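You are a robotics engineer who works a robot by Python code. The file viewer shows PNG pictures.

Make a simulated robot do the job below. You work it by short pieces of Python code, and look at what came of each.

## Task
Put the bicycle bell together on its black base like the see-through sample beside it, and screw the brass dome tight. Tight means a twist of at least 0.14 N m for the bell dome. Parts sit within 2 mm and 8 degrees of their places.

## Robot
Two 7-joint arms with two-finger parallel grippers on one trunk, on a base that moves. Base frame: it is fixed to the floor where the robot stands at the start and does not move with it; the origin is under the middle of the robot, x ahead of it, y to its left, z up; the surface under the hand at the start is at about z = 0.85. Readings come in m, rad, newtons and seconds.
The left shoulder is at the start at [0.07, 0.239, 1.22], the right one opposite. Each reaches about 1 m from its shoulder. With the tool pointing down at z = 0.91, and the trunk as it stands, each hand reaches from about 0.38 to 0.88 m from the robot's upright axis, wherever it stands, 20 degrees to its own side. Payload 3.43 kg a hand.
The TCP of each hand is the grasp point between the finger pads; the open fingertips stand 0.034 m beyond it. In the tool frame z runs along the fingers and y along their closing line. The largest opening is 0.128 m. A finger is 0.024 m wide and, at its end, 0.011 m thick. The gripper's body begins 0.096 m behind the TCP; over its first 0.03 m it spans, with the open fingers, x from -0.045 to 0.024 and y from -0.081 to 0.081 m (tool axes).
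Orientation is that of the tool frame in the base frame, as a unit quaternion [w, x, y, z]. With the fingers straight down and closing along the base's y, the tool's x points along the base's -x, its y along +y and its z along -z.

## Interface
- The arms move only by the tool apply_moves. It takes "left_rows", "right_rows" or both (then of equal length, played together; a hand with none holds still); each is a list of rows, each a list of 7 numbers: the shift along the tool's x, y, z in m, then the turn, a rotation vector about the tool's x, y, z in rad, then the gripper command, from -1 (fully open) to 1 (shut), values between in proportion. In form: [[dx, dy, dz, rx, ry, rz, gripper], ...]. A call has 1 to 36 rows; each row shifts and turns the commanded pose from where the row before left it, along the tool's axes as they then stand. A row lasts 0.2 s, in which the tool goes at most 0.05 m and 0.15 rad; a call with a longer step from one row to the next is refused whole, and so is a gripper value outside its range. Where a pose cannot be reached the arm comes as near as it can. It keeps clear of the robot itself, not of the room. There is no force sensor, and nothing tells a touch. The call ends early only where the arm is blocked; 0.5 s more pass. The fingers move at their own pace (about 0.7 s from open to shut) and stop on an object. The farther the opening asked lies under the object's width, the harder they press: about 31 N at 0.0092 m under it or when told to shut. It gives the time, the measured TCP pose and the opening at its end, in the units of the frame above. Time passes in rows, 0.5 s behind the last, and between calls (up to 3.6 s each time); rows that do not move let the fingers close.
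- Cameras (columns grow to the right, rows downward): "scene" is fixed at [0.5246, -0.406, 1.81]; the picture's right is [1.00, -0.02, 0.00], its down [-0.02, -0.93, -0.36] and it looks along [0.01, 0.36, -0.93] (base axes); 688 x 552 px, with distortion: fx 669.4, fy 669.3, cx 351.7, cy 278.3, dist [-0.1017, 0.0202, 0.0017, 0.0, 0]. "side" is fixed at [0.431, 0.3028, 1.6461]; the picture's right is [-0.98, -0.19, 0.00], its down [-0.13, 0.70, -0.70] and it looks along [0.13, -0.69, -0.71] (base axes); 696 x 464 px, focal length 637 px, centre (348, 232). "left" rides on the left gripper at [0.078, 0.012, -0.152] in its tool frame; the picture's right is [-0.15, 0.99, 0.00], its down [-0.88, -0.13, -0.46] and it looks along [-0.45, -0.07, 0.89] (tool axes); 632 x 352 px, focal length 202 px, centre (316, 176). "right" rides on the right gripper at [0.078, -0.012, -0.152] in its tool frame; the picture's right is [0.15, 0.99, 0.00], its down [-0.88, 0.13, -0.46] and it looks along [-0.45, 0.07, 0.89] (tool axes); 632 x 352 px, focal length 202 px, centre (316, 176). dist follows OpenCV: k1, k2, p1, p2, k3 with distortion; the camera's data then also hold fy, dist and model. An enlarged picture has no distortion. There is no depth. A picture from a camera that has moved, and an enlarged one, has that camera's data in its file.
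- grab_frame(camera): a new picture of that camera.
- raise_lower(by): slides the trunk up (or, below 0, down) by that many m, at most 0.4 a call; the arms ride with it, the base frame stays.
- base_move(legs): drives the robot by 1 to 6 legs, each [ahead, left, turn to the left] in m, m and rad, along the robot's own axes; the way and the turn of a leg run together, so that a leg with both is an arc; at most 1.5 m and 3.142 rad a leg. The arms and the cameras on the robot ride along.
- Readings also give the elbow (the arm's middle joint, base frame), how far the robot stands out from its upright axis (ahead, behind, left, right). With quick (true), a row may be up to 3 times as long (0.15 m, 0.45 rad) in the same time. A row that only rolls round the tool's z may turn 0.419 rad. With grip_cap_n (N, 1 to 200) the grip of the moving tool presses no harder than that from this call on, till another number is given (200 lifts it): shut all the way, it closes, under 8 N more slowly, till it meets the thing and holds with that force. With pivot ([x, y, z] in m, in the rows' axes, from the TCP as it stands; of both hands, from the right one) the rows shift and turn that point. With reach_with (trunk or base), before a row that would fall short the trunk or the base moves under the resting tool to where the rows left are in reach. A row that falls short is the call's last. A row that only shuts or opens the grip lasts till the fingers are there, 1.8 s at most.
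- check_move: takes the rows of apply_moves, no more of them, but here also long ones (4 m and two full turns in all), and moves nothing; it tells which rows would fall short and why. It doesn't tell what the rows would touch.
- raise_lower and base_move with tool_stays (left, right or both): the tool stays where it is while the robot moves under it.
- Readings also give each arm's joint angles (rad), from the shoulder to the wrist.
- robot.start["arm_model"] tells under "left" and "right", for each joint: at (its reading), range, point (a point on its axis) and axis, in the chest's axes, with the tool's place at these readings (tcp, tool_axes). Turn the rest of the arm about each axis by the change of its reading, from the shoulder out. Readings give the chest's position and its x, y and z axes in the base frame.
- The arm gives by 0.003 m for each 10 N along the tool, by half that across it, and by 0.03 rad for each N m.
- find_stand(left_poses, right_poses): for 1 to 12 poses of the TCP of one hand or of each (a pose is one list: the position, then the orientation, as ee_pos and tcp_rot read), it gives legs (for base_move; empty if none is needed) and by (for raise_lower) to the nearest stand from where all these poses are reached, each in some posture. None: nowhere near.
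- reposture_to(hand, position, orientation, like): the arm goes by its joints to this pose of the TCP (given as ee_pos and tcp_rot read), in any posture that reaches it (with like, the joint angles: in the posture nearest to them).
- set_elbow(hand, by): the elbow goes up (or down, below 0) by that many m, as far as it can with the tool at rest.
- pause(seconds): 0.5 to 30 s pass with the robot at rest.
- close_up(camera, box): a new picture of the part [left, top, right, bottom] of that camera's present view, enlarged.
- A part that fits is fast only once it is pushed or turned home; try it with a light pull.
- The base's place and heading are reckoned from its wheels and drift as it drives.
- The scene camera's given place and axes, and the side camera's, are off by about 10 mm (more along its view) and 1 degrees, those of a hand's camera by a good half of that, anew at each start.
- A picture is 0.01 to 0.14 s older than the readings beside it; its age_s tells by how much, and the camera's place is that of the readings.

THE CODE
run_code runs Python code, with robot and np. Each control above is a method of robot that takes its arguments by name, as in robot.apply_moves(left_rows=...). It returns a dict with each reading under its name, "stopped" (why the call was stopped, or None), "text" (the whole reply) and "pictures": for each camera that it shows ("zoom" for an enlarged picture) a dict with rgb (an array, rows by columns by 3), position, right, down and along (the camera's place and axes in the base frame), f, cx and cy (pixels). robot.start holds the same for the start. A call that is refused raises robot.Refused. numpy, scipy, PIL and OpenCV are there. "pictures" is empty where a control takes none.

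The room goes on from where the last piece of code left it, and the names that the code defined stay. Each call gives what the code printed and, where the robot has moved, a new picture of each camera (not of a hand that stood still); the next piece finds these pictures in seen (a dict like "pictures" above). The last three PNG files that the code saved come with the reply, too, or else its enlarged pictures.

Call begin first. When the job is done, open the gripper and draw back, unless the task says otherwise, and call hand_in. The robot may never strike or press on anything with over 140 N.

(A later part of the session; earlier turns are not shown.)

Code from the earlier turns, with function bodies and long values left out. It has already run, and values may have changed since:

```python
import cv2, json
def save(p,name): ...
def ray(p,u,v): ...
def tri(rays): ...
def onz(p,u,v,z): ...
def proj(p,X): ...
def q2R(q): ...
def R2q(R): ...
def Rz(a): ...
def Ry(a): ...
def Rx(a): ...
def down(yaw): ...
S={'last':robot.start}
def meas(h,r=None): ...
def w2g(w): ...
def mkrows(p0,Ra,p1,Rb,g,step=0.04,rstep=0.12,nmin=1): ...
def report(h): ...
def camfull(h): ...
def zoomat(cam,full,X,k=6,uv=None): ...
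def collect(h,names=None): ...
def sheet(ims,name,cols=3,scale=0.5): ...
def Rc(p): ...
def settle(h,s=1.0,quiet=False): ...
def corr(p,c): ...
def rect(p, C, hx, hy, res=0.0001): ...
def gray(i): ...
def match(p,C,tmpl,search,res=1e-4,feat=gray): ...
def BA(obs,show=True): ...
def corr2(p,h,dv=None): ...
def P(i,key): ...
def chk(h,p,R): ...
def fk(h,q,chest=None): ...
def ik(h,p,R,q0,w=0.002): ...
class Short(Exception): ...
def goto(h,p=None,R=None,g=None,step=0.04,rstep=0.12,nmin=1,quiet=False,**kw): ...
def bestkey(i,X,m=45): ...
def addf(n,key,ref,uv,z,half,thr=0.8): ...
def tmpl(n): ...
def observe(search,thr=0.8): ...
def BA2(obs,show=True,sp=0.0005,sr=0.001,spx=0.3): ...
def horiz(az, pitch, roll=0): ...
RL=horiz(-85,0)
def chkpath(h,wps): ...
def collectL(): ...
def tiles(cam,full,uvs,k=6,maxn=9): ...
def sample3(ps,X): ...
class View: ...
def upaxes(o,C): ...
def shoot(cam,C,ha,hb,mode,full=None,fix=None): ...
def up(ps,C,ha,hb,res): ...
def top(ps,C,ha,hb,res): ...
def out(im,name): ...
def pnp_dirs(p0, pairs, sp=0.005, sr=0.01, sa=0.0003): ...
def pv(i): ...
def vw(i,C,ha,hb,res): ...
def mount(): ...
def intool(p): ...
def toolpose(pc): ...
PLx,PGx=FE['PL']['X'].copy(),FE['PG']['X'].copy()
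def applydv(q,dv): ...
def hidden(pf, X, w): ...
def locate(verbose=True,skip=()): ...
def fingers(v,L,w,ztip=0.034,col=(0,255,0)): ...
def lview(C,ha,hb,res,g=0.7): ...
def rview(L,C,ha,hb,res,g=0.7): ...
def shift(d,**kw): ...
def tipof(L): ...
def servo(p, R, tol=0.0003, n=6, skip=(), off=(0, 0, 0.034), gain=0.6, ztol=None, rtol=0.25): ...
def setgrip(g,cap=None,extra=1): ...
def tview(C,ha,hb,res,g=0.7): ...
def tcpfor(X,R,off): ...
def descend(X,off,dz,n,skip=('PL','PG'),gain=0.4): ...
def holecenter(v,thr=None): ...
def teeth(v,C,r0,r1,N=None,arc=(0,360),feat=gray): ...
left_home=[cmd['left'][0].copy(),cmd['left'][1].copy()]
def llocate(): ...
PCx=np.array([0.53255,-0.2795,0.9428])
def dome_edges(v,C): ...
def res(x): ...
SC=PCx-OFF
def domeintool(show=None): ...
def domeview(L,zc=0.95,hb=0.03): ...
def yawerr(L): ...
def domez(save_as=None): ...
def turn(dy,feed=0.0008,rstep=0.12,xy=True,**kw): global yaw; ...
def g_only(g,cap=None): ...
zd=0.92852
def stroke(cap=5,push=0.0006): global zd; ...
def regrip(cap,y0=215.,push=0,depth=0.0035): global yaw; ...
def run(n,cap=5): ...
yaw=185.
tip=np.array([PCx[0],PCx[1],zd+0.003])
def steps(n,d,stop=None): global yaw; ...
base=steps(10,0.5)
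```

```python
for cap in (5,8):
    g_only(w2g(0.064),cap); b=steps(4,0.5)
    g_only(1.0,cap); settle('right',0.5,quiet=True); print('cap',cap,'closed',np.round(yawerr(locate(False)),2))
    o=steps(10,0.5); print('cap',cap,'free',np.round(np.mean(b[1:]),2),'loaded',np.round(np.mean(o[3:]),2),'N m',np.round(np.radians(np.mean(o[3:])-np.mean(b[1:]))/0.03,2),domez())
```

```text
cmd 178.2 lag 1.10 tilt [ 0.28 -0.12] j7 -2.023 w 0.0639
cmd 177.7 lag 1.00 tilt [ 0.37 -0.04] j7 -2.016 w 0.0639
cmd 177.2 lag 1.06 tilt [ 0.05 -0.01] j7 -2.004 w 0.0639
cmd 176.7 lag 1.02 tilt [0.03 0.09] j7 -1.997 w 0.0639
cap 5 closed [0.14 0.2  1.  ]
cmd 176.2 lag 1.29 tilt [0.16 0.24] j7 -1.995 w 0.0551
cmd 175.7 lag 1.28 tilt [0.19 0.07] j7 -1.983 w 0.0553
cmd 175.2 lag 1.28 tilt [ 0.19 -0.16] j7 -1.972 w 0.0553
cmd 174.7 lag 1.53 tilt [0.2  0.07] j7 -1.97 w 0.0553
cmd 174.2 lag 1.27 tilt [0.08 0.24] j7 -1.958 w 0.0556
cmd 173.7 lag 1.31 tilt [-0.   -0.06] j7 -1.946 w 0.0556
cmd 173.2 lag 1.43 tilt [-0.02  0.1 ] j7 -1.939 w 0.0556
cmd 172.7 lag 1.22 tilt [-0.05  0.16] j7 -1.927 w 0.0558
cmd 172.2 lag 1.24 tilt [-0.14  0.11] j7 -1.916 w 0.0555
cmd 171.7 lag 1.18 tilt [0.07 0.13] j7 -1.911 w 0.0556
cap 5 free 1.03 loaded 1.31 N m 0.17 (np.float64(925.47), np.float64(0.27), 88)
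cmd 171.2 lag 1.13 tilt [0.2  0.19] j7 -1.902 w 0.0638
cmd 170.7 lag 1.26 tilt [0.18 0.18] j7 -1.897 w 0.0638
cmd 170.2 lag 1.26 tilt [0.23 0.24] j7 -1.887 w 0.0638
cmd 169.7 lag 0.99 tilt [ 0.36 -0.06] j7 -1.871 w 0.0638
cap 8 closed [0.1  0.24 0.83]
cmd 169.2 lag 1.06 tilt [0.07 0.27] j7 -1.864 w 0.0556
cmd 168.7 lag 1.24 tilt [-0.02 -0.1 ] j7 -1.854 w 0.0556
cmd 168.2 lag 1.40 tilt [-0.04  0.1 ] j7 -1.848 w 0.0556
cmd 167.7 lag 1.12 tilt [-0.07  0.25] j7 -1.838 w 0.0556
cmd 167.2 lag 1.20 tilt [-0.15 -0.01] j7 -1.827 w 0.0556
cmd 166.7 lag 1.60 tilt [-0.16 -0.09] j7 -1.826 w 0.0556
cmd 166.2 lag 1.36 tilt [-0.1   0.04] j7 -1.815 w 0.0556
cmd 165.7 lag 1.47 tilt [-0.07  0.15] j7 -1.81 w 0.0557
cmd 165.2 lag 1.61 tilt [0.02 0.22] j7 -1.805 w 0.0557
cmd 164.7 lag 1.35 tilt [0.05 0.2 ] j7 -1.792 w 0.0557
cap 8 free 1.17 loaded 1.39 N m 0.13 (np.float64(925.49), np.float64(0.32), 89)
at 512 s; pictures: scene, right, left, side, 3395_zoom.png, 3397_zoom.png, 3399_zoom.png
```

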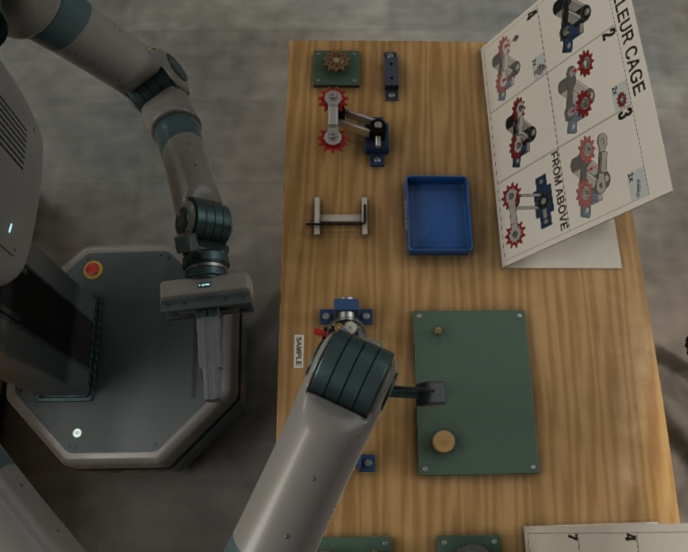

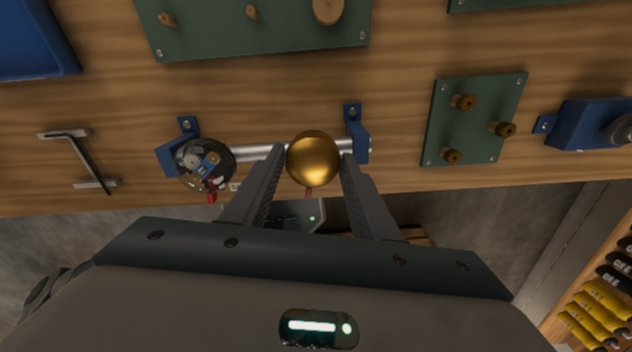

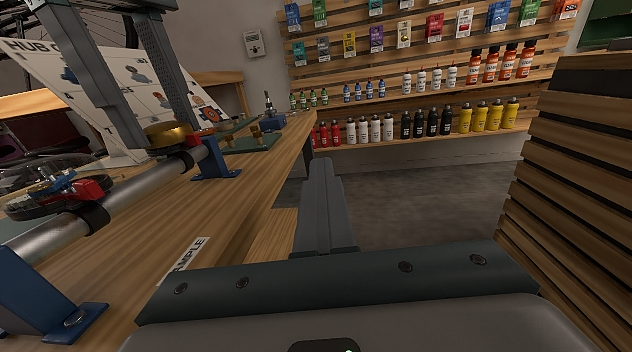

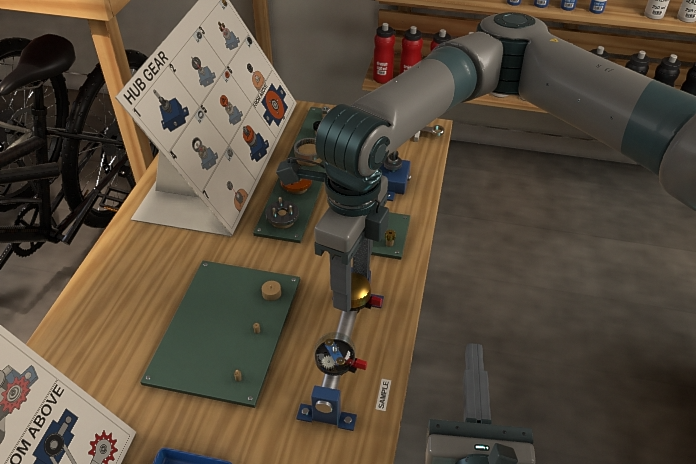

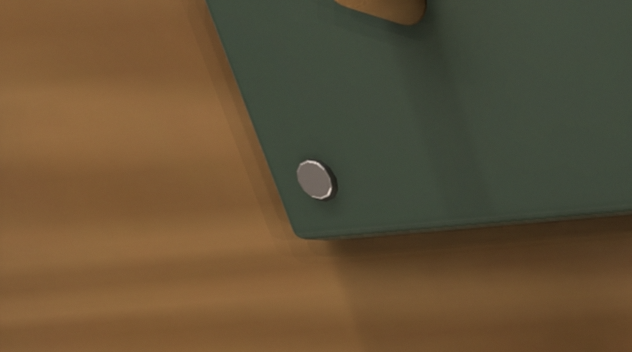

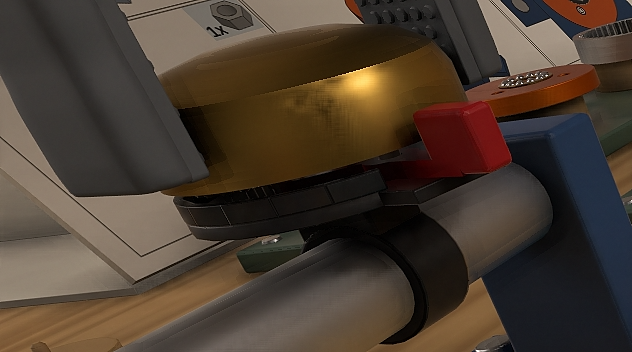

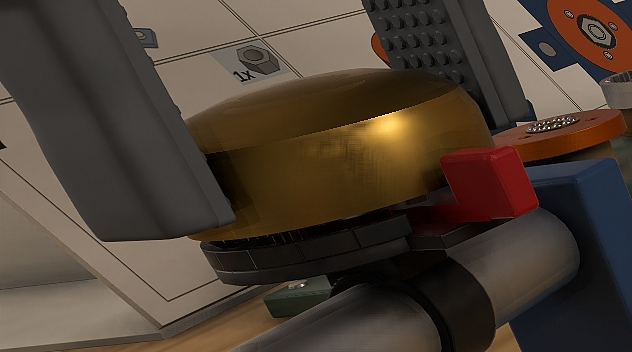

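```python
def finez(ref=None):
    # dome edge against the base's rim in one picture, sub-pixel
    v=lview([PCx[0],PCx[1],0.93],0.034,0.018,5e-5,1.0); g=gray(v.raw)
    if ref is None: return g
    def sh(y0,y1,x0,x1):
        m=cv2.matchTemplate(g[y0-12:y1+12,x0-12:x1+12],ref[y0:y1,x0:x1],cv2.TM_CCOEFF_NORMED); _,s,_,(i,j)=cv2.minMaxLoc(m)
        j=min(max(j,1),m.shape[0]-2); a,b,c_=m[j-1,i],m[j,i],m[j+1,i]; return j-12+0.5*(a-c_)/(a-2*b+c_)
    rim=sh(585,700,250,840); return round(-(sh(505,560,450,900)-rim)*0.05,3),round(-(sh(170,225,600,980)-rim)*0.05,3)
def endpose():
    global yaw
    g_only(w2g(0.064)); yaw=130.; goto('right',None,down(yaw),rstep=0.25,quiet=True); settle('right',0.5,quiet=True); llocate()
endpose(); ref=finez(); print(finez(ref))
regrip(9,y0=210.,depth=0.003); L=turn(-80,feed=0,rstep=0.1)
endpose(); print('dome change mm',finez(ref),domez('a.png'))
```

```text
left shift mm [ 0.35  0.33 -0.86] 0.84
(np.float32(-0.0), np.float32(-0.001))
gripped w 0.0557 tip err [-0.13 -0.12 -0.42] rot [0.06 0.16 0.79]
yaw 130 hand [  0.21  -0.17 924.3 ] true-cmd [0.77 1.07 1.93] rot [0.1  0.02 1.06] w 0.0554 dome (np.float64(925.52), np.float64(0.37), 89)
left shift mm [ 0.35  0.33 -0.86] 0.84
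dome change mm (np.float32(-0.017), np.float32(0.019)) (np.float64(925.45), np.float64(0.32), 89)
at 524 s; pictures: scene, right, side, a.png
```

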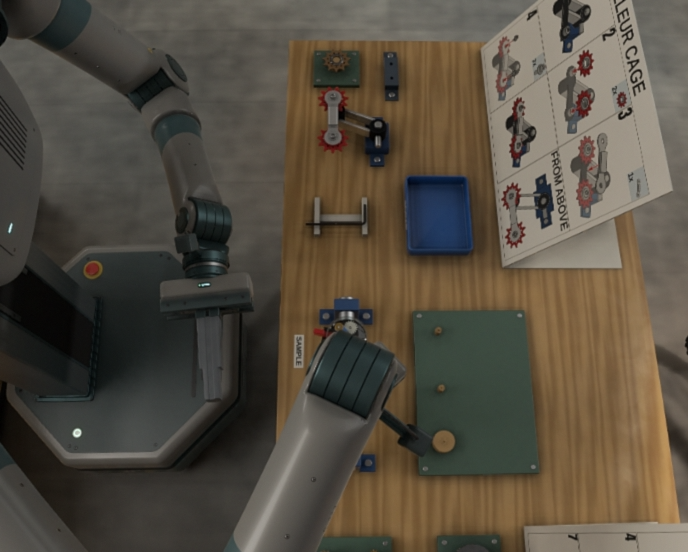

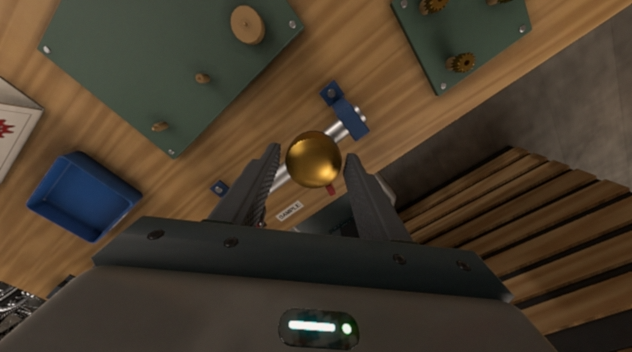

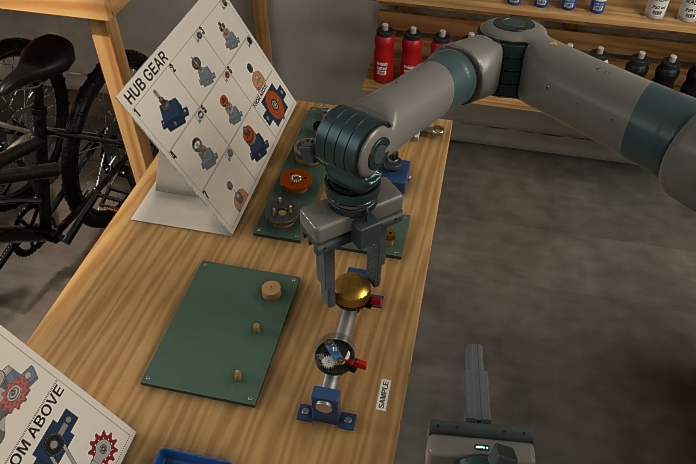

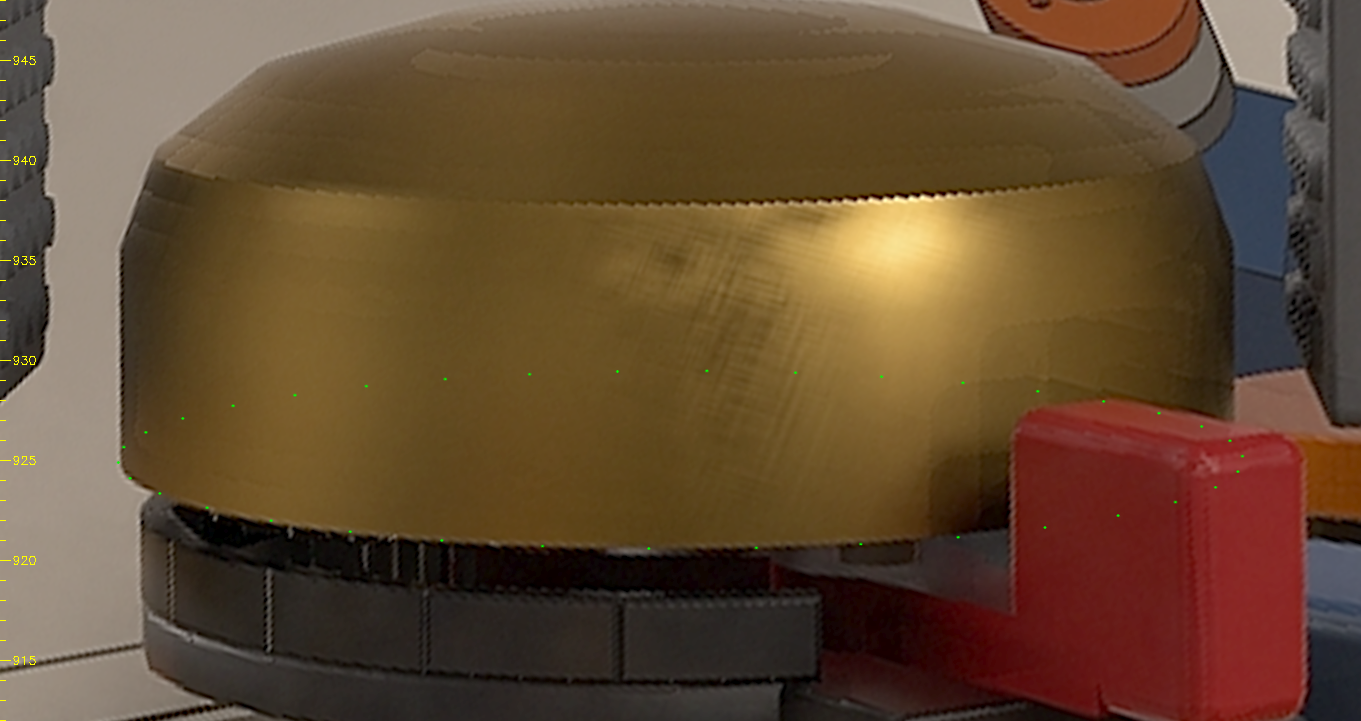

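```python
g_only(w2g(0.064),15)
yaw=185.; goto('right',None,down(yaw),rstep=0.25,quiet=True)
tip=np.array([PCx[0],PCx[1],zd+0.003])
for k in range(4):
    L=locate(False); e=tip-(L['p']+L['R']@[0,0,0.034])
    if np.hypot(e[0],e[1])<0.0005 and abs(e[2])<0.001: break
    shift(e*0.6)
b=steps(6,0.6); b0=np.mean(b[1:])
print(g_only(1.0,15)); settle('right',0.5,quiet=True); print('closed',np.round(yawerr(locate(False)),2))
o=steps(6,0.6,stop=b0+0.75); print('free',round(b0,2),'twist N m',np.round(np.radians(np.array(o)-b0)/0.03,2))
L0=locate(False); z0=domez()
shift([0,0,0.002],nmin=2); L1=locate(False); print('pull: hand rose mm',round((L1['p'][2]-L0['p'][2])*1000,2),'dome',z0,domez())
shift([0,0,-0.002],nmin=2)
```

```text
cmd 184.4 lag 1.06 tilt [ 0.26 -0.19] j7 -2.131 w 0.064
cmd 183.8 lag 1.28 tilt [ 0.25 -0.13] j7 -2.124 w 0.064
cmd 183.2 lag 1.11 tilt [ 0.34 -0.09] j7 -2.112 w 0.064
cmd 182.6 lag 1.12 tilt [0.04 0.01] j7 -2.1 w 0.064
cmd 182.0 lag 0.98 tilt [0.07 0.1 ] j7 -2.087 w 0.064
cmd 181.4 lag 0.91 tilt [0.15 0.18] j7 -2.08 w 0.064
0.0549
closed [0.21 0.26 0.93]
cmd 180.8 lag 1.40 tilt [ 0.28 -0.11] j7 -2.077 w 0.0549
cmd 180.2 lag 1.49 tilt [ 0.32 -0.16] j7 -2.068 w 0.0549
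cmd 179.6 lag 1.60 tilt [ 0.13 -0.1 ] j7 -2.056 w 0.0549
cmd 179.0 lag 1.88 tilt [ 0.14 -0.12] j7 -2.049 w 0.0549
free 1.08 twist N m [0.19 0.24 0.3  0.47]
pull: hand rose mm 0.01 dome (np.float64(925.56), np.float64(0.27), 79) (np.float64(925.6), np.float64(0.2), 79)
at 536 s; pictures: scene, right, left, side, 3612_zoom.png, 3614_zoom.png, 3616_zoom.png
```

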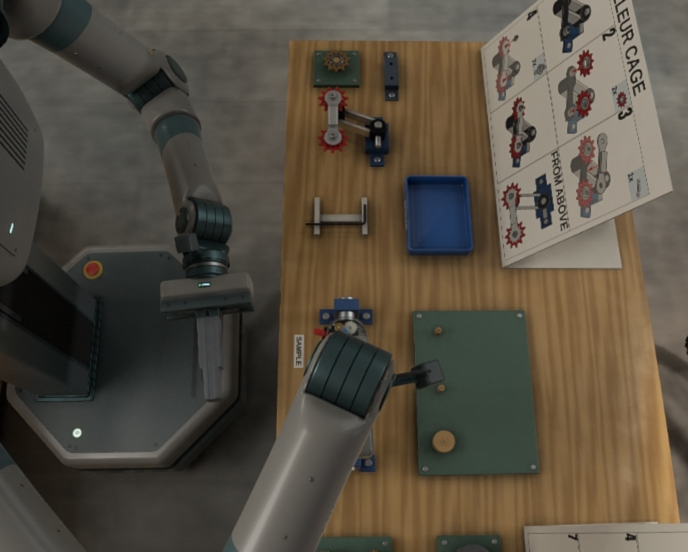

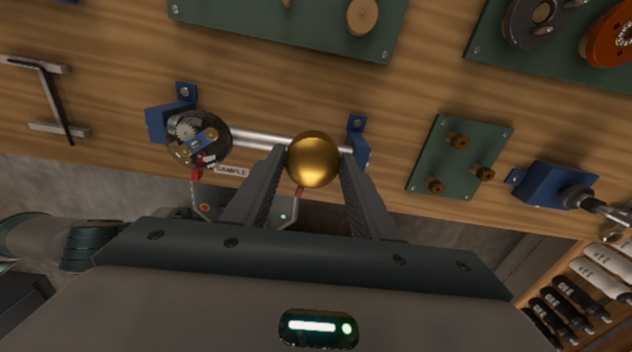

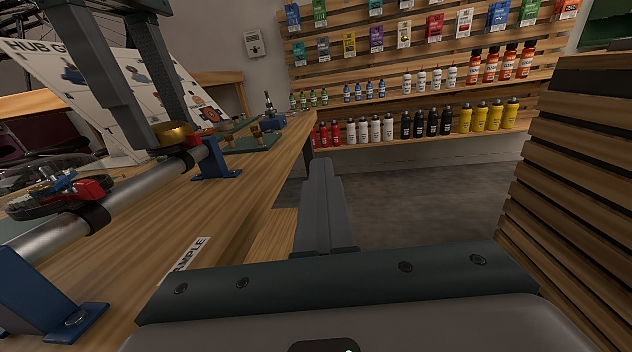

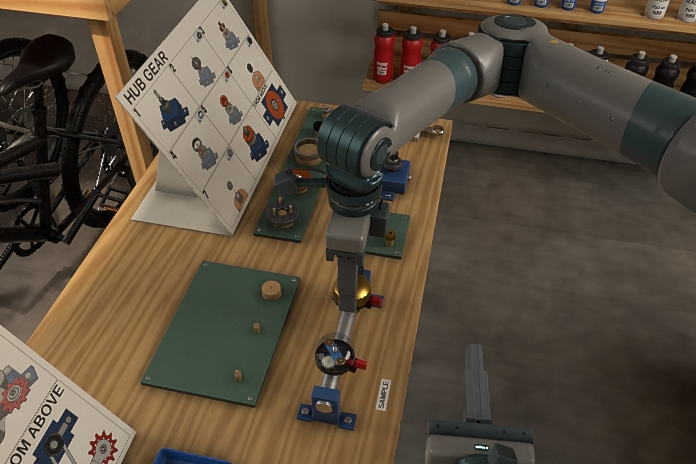

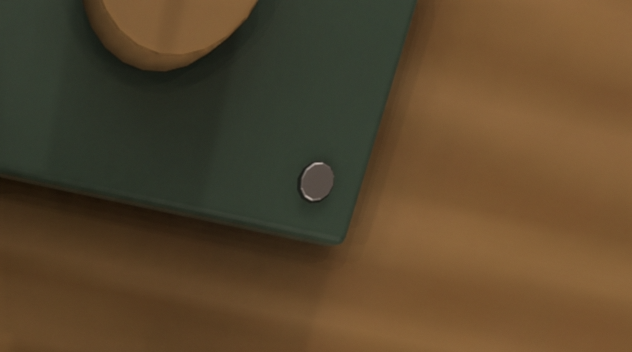

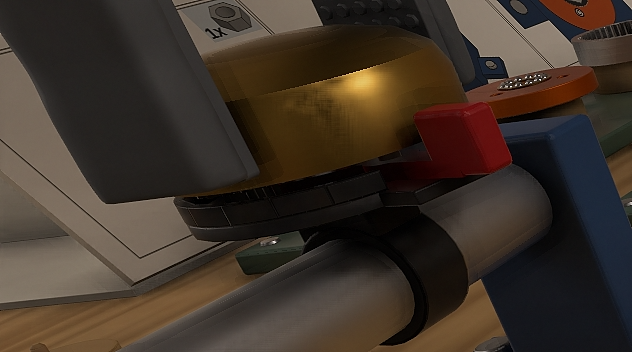

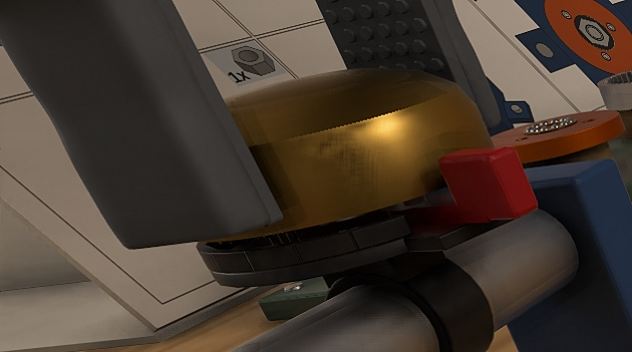

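```python
g_only(w2g(0.072),200)
shift([0,0,0.03],step=0.005); shift([0,0,0.03],step=0.015)
goto('right',[0.533,-0.21,1.02],down(90),g=-1,quiet=True); settle('right',0.5,quiet=True)
L=locate()
va=rview(L,[0.52,-0.277,0.9312],0.045,0.033,1.4e-4,0.75)
pad=PLx+0.0216*np.array([np.cos(np.radians(166.6)),np.sin(np.radians(166.6)),0]); pad[2]=0.9314
u=np.array([np.cos(np.radians(166.6)),np.sin(np.radians(166.6)),0]); w_=np.array([-u[1],u[0],0])
va.line([pad+a*0.0075*u+b*0.0035*w_ for a,b in((1,1),(1,-1),(-1,-1),(-1,1))],closed=True); out(va,'a.png')
goto('right',[0.60,-0.28,1.08],down(60),quiet=True)
print(domez())
goto('left',[0.345,-0.17,0.885],RL,quiet=True); settle('left',0.5,quiet=True); llocate()
v1=lview([PCx[0],PCx[1],0.932],0.04,0.022,1.2e-4); v2=lview([SC[0],SC[1],0.932],0.04,0.022,1.2e-4)
for v,C in((v1,PCx),(v2,SC)): v.circ([C[0],C[1],0.92547],0.028).circ([C[0],C[1],0.92547+0.0156],0.0263)
sheet([v1.im,v2.im],'b.png',cols=1,scale=1.5)
```

```text
loc [ 533.13 -208.66 1022.09] vs cmd [0.13 1.34 2.09] rot [ 0.28 -0.15  0.77] | BS1:0.1 BS2:0.1 BS3:0.1 L1:0.1 L2:0.1 SG:0.0 TS3:0.2 W1:0.3 W2:0.1
(np.float64(925.58), np.float64(0.27), 89)
left shift mm [0.22 0.21 0.88] 0.83
at 545 s; pictures: scene, right, left, side, a.png, b.png
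```

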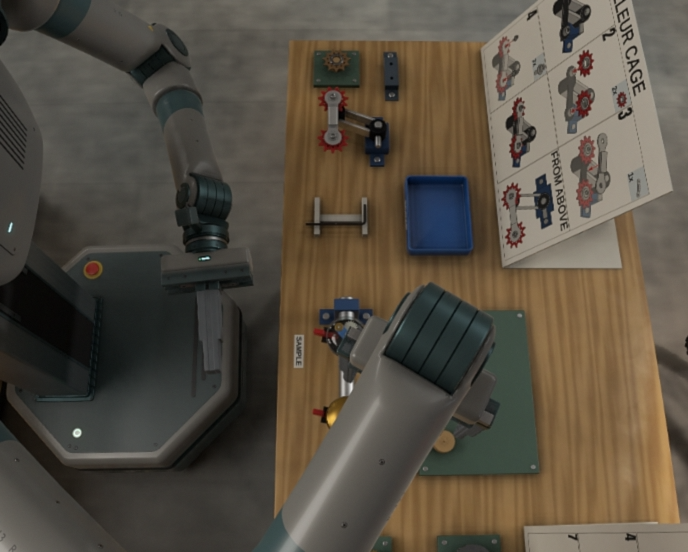

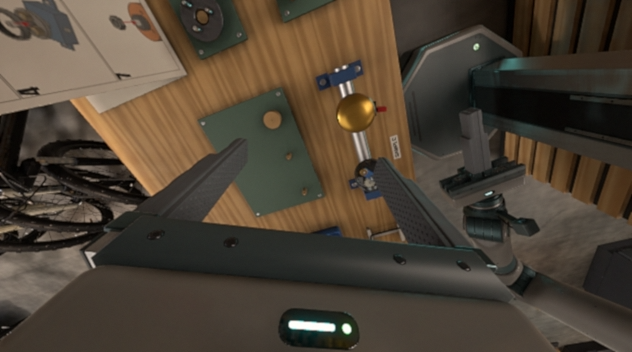

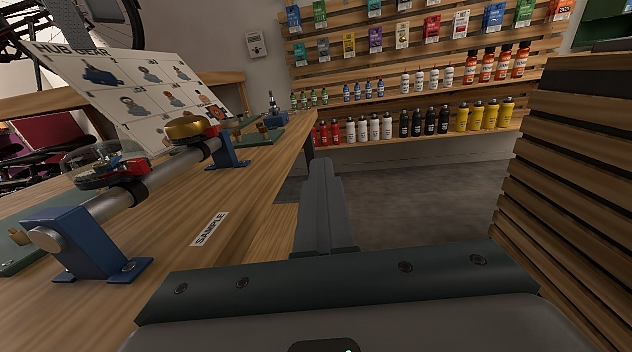

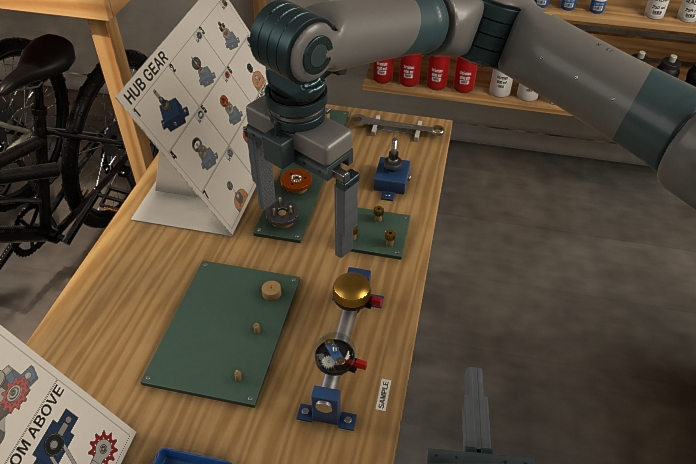

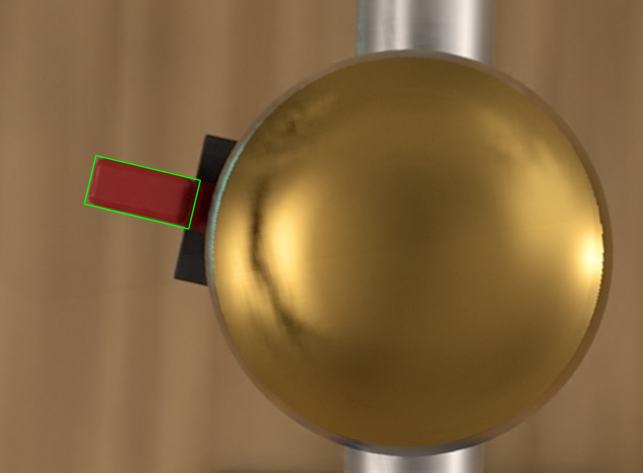

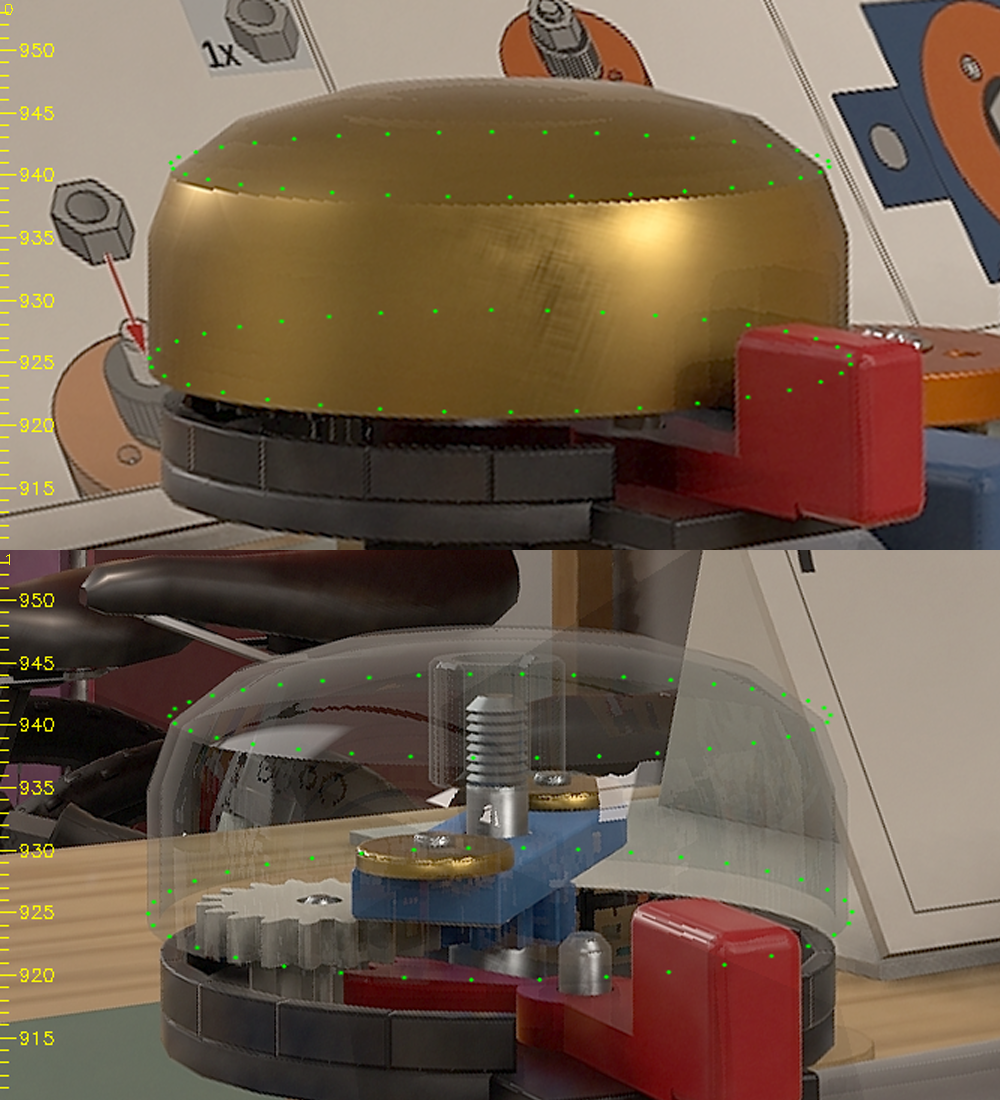

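```python
goto('left',*left_home,quiet=True); settle('left',1.0,quiet=True); llocate()
for k in range(3): print(finez(ref),domez()); settle('left',0.5,quiet=True)
g=finez(); sheet([np.dstack([a[480:720,100:1000]]*3).clip(0,120)*2 for a in (ref,g)],'a.png',cols=1,scale=1)
```

```text
left shift mm [ 0.04  0.04 -0.14] 0.87
(np.float32(0.028), np.float32(0.158)) (np.float64(925.62), np.float64(0.25), 87)
(np.float32(0.044), np.float32(0.153)) (np.float64(925.61), np.float64(0.23), 89)
(np.float32(0.044), np.float32(0.193)) (np.float64(925.63), np.float64(0.26), 88)
at 549 s; pictures: scene, left, side, a.png
```

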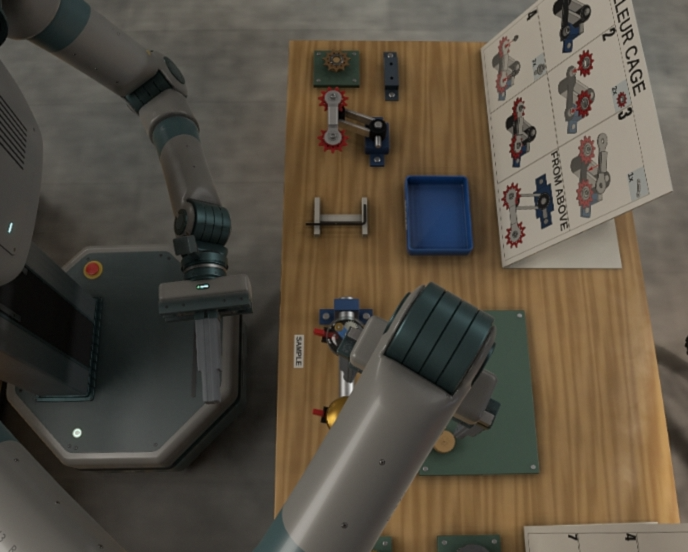

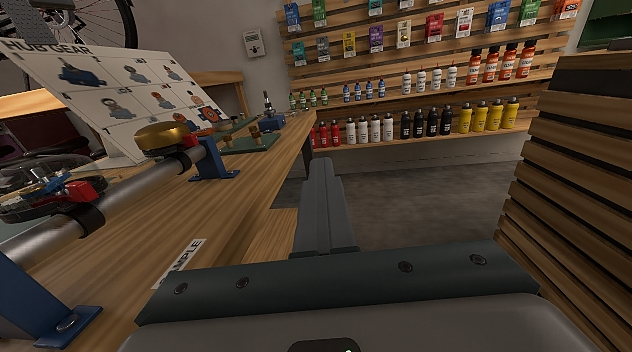

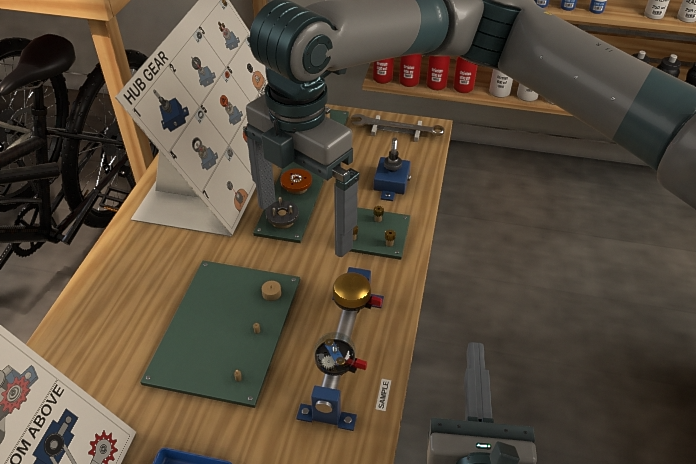

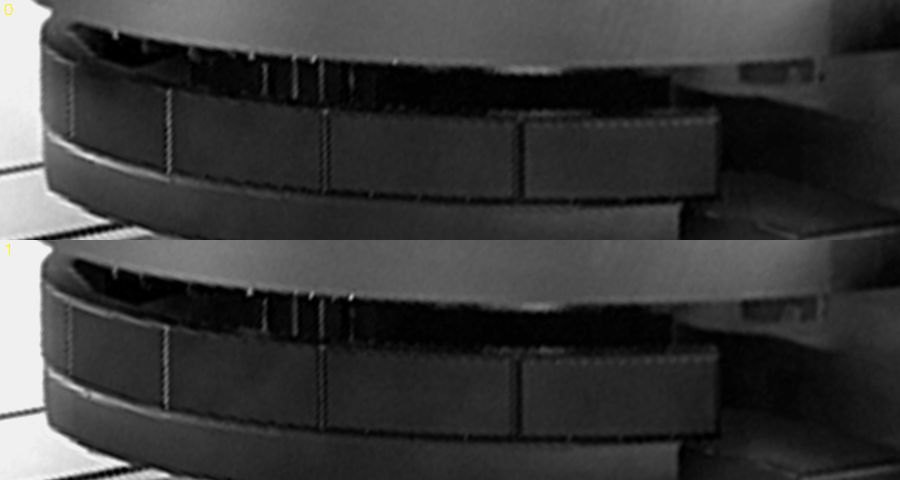

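```python
goto('right',[0.48,-0.42,1.15],down(30),g=-1)
goto('left',[0.32,-0.16,1.0],RL,step=0.025)
goto('left',None,None,g=-1,nmin=4)
settle('right',1.0)
z=robot.close_up(camera='scene',box=[270,290,560,490])['pictures']['zoom']; save(z,'a.png')
```

```text
right pos [ 0.4794 -0.4223  1.1552] err mm [-0.6 -2.3  5.2] rot err deg [ 0.03 -0.11  0.74] w 0.1281 stopped None
left pos [ 0.316  -0.1602  1.0006] err mm [-4.  -0.2  0.6] rot err deg [ 0.05  0.06 -0.02] w 0.0 stopped None
left pos [ 0.316  -0.1601  1.0002] err mm [-4.  -0.1  0.2] rot err deg [ 0.   -0.11  0.04] w 0.1277 stopped None
right pos [ 0.48   -0.4197  1.1561] err mm [0.  0.3 6.1] rot err deg [0.   0.   0.74] w 0.1281 stopped None
at 555 s; pictures: scene, right, left, side, a.png
```

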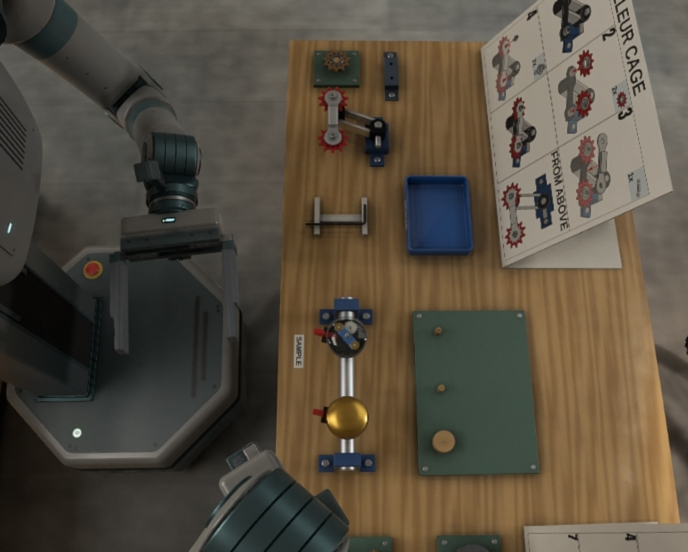

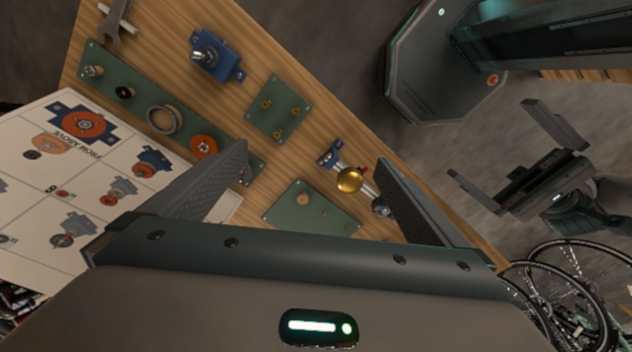

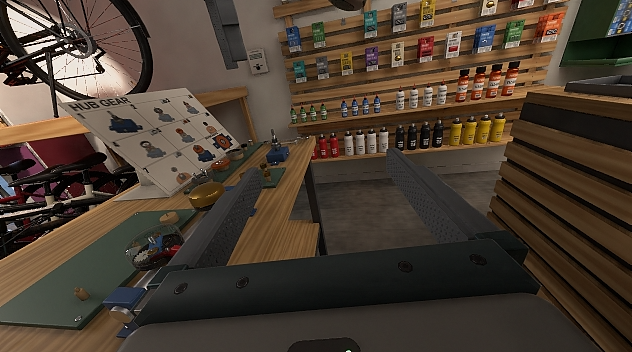

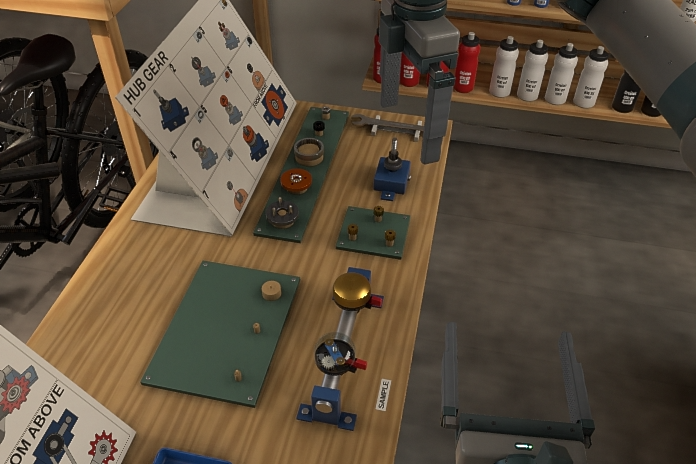

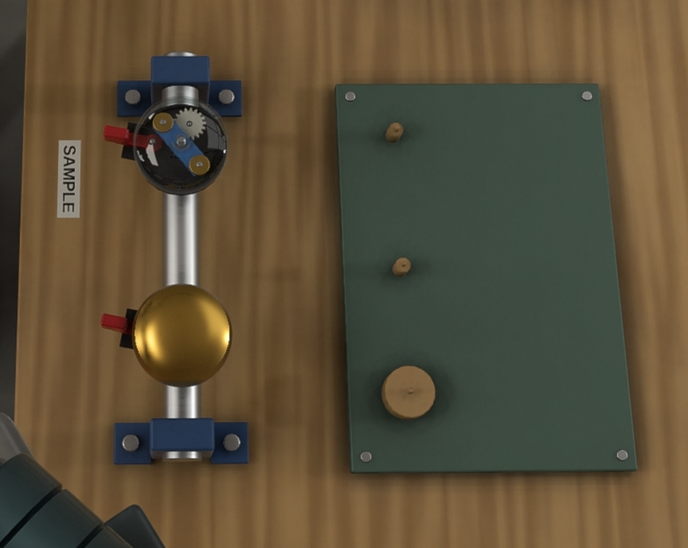

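Request:
hand_in()

```text
Handed in.
```

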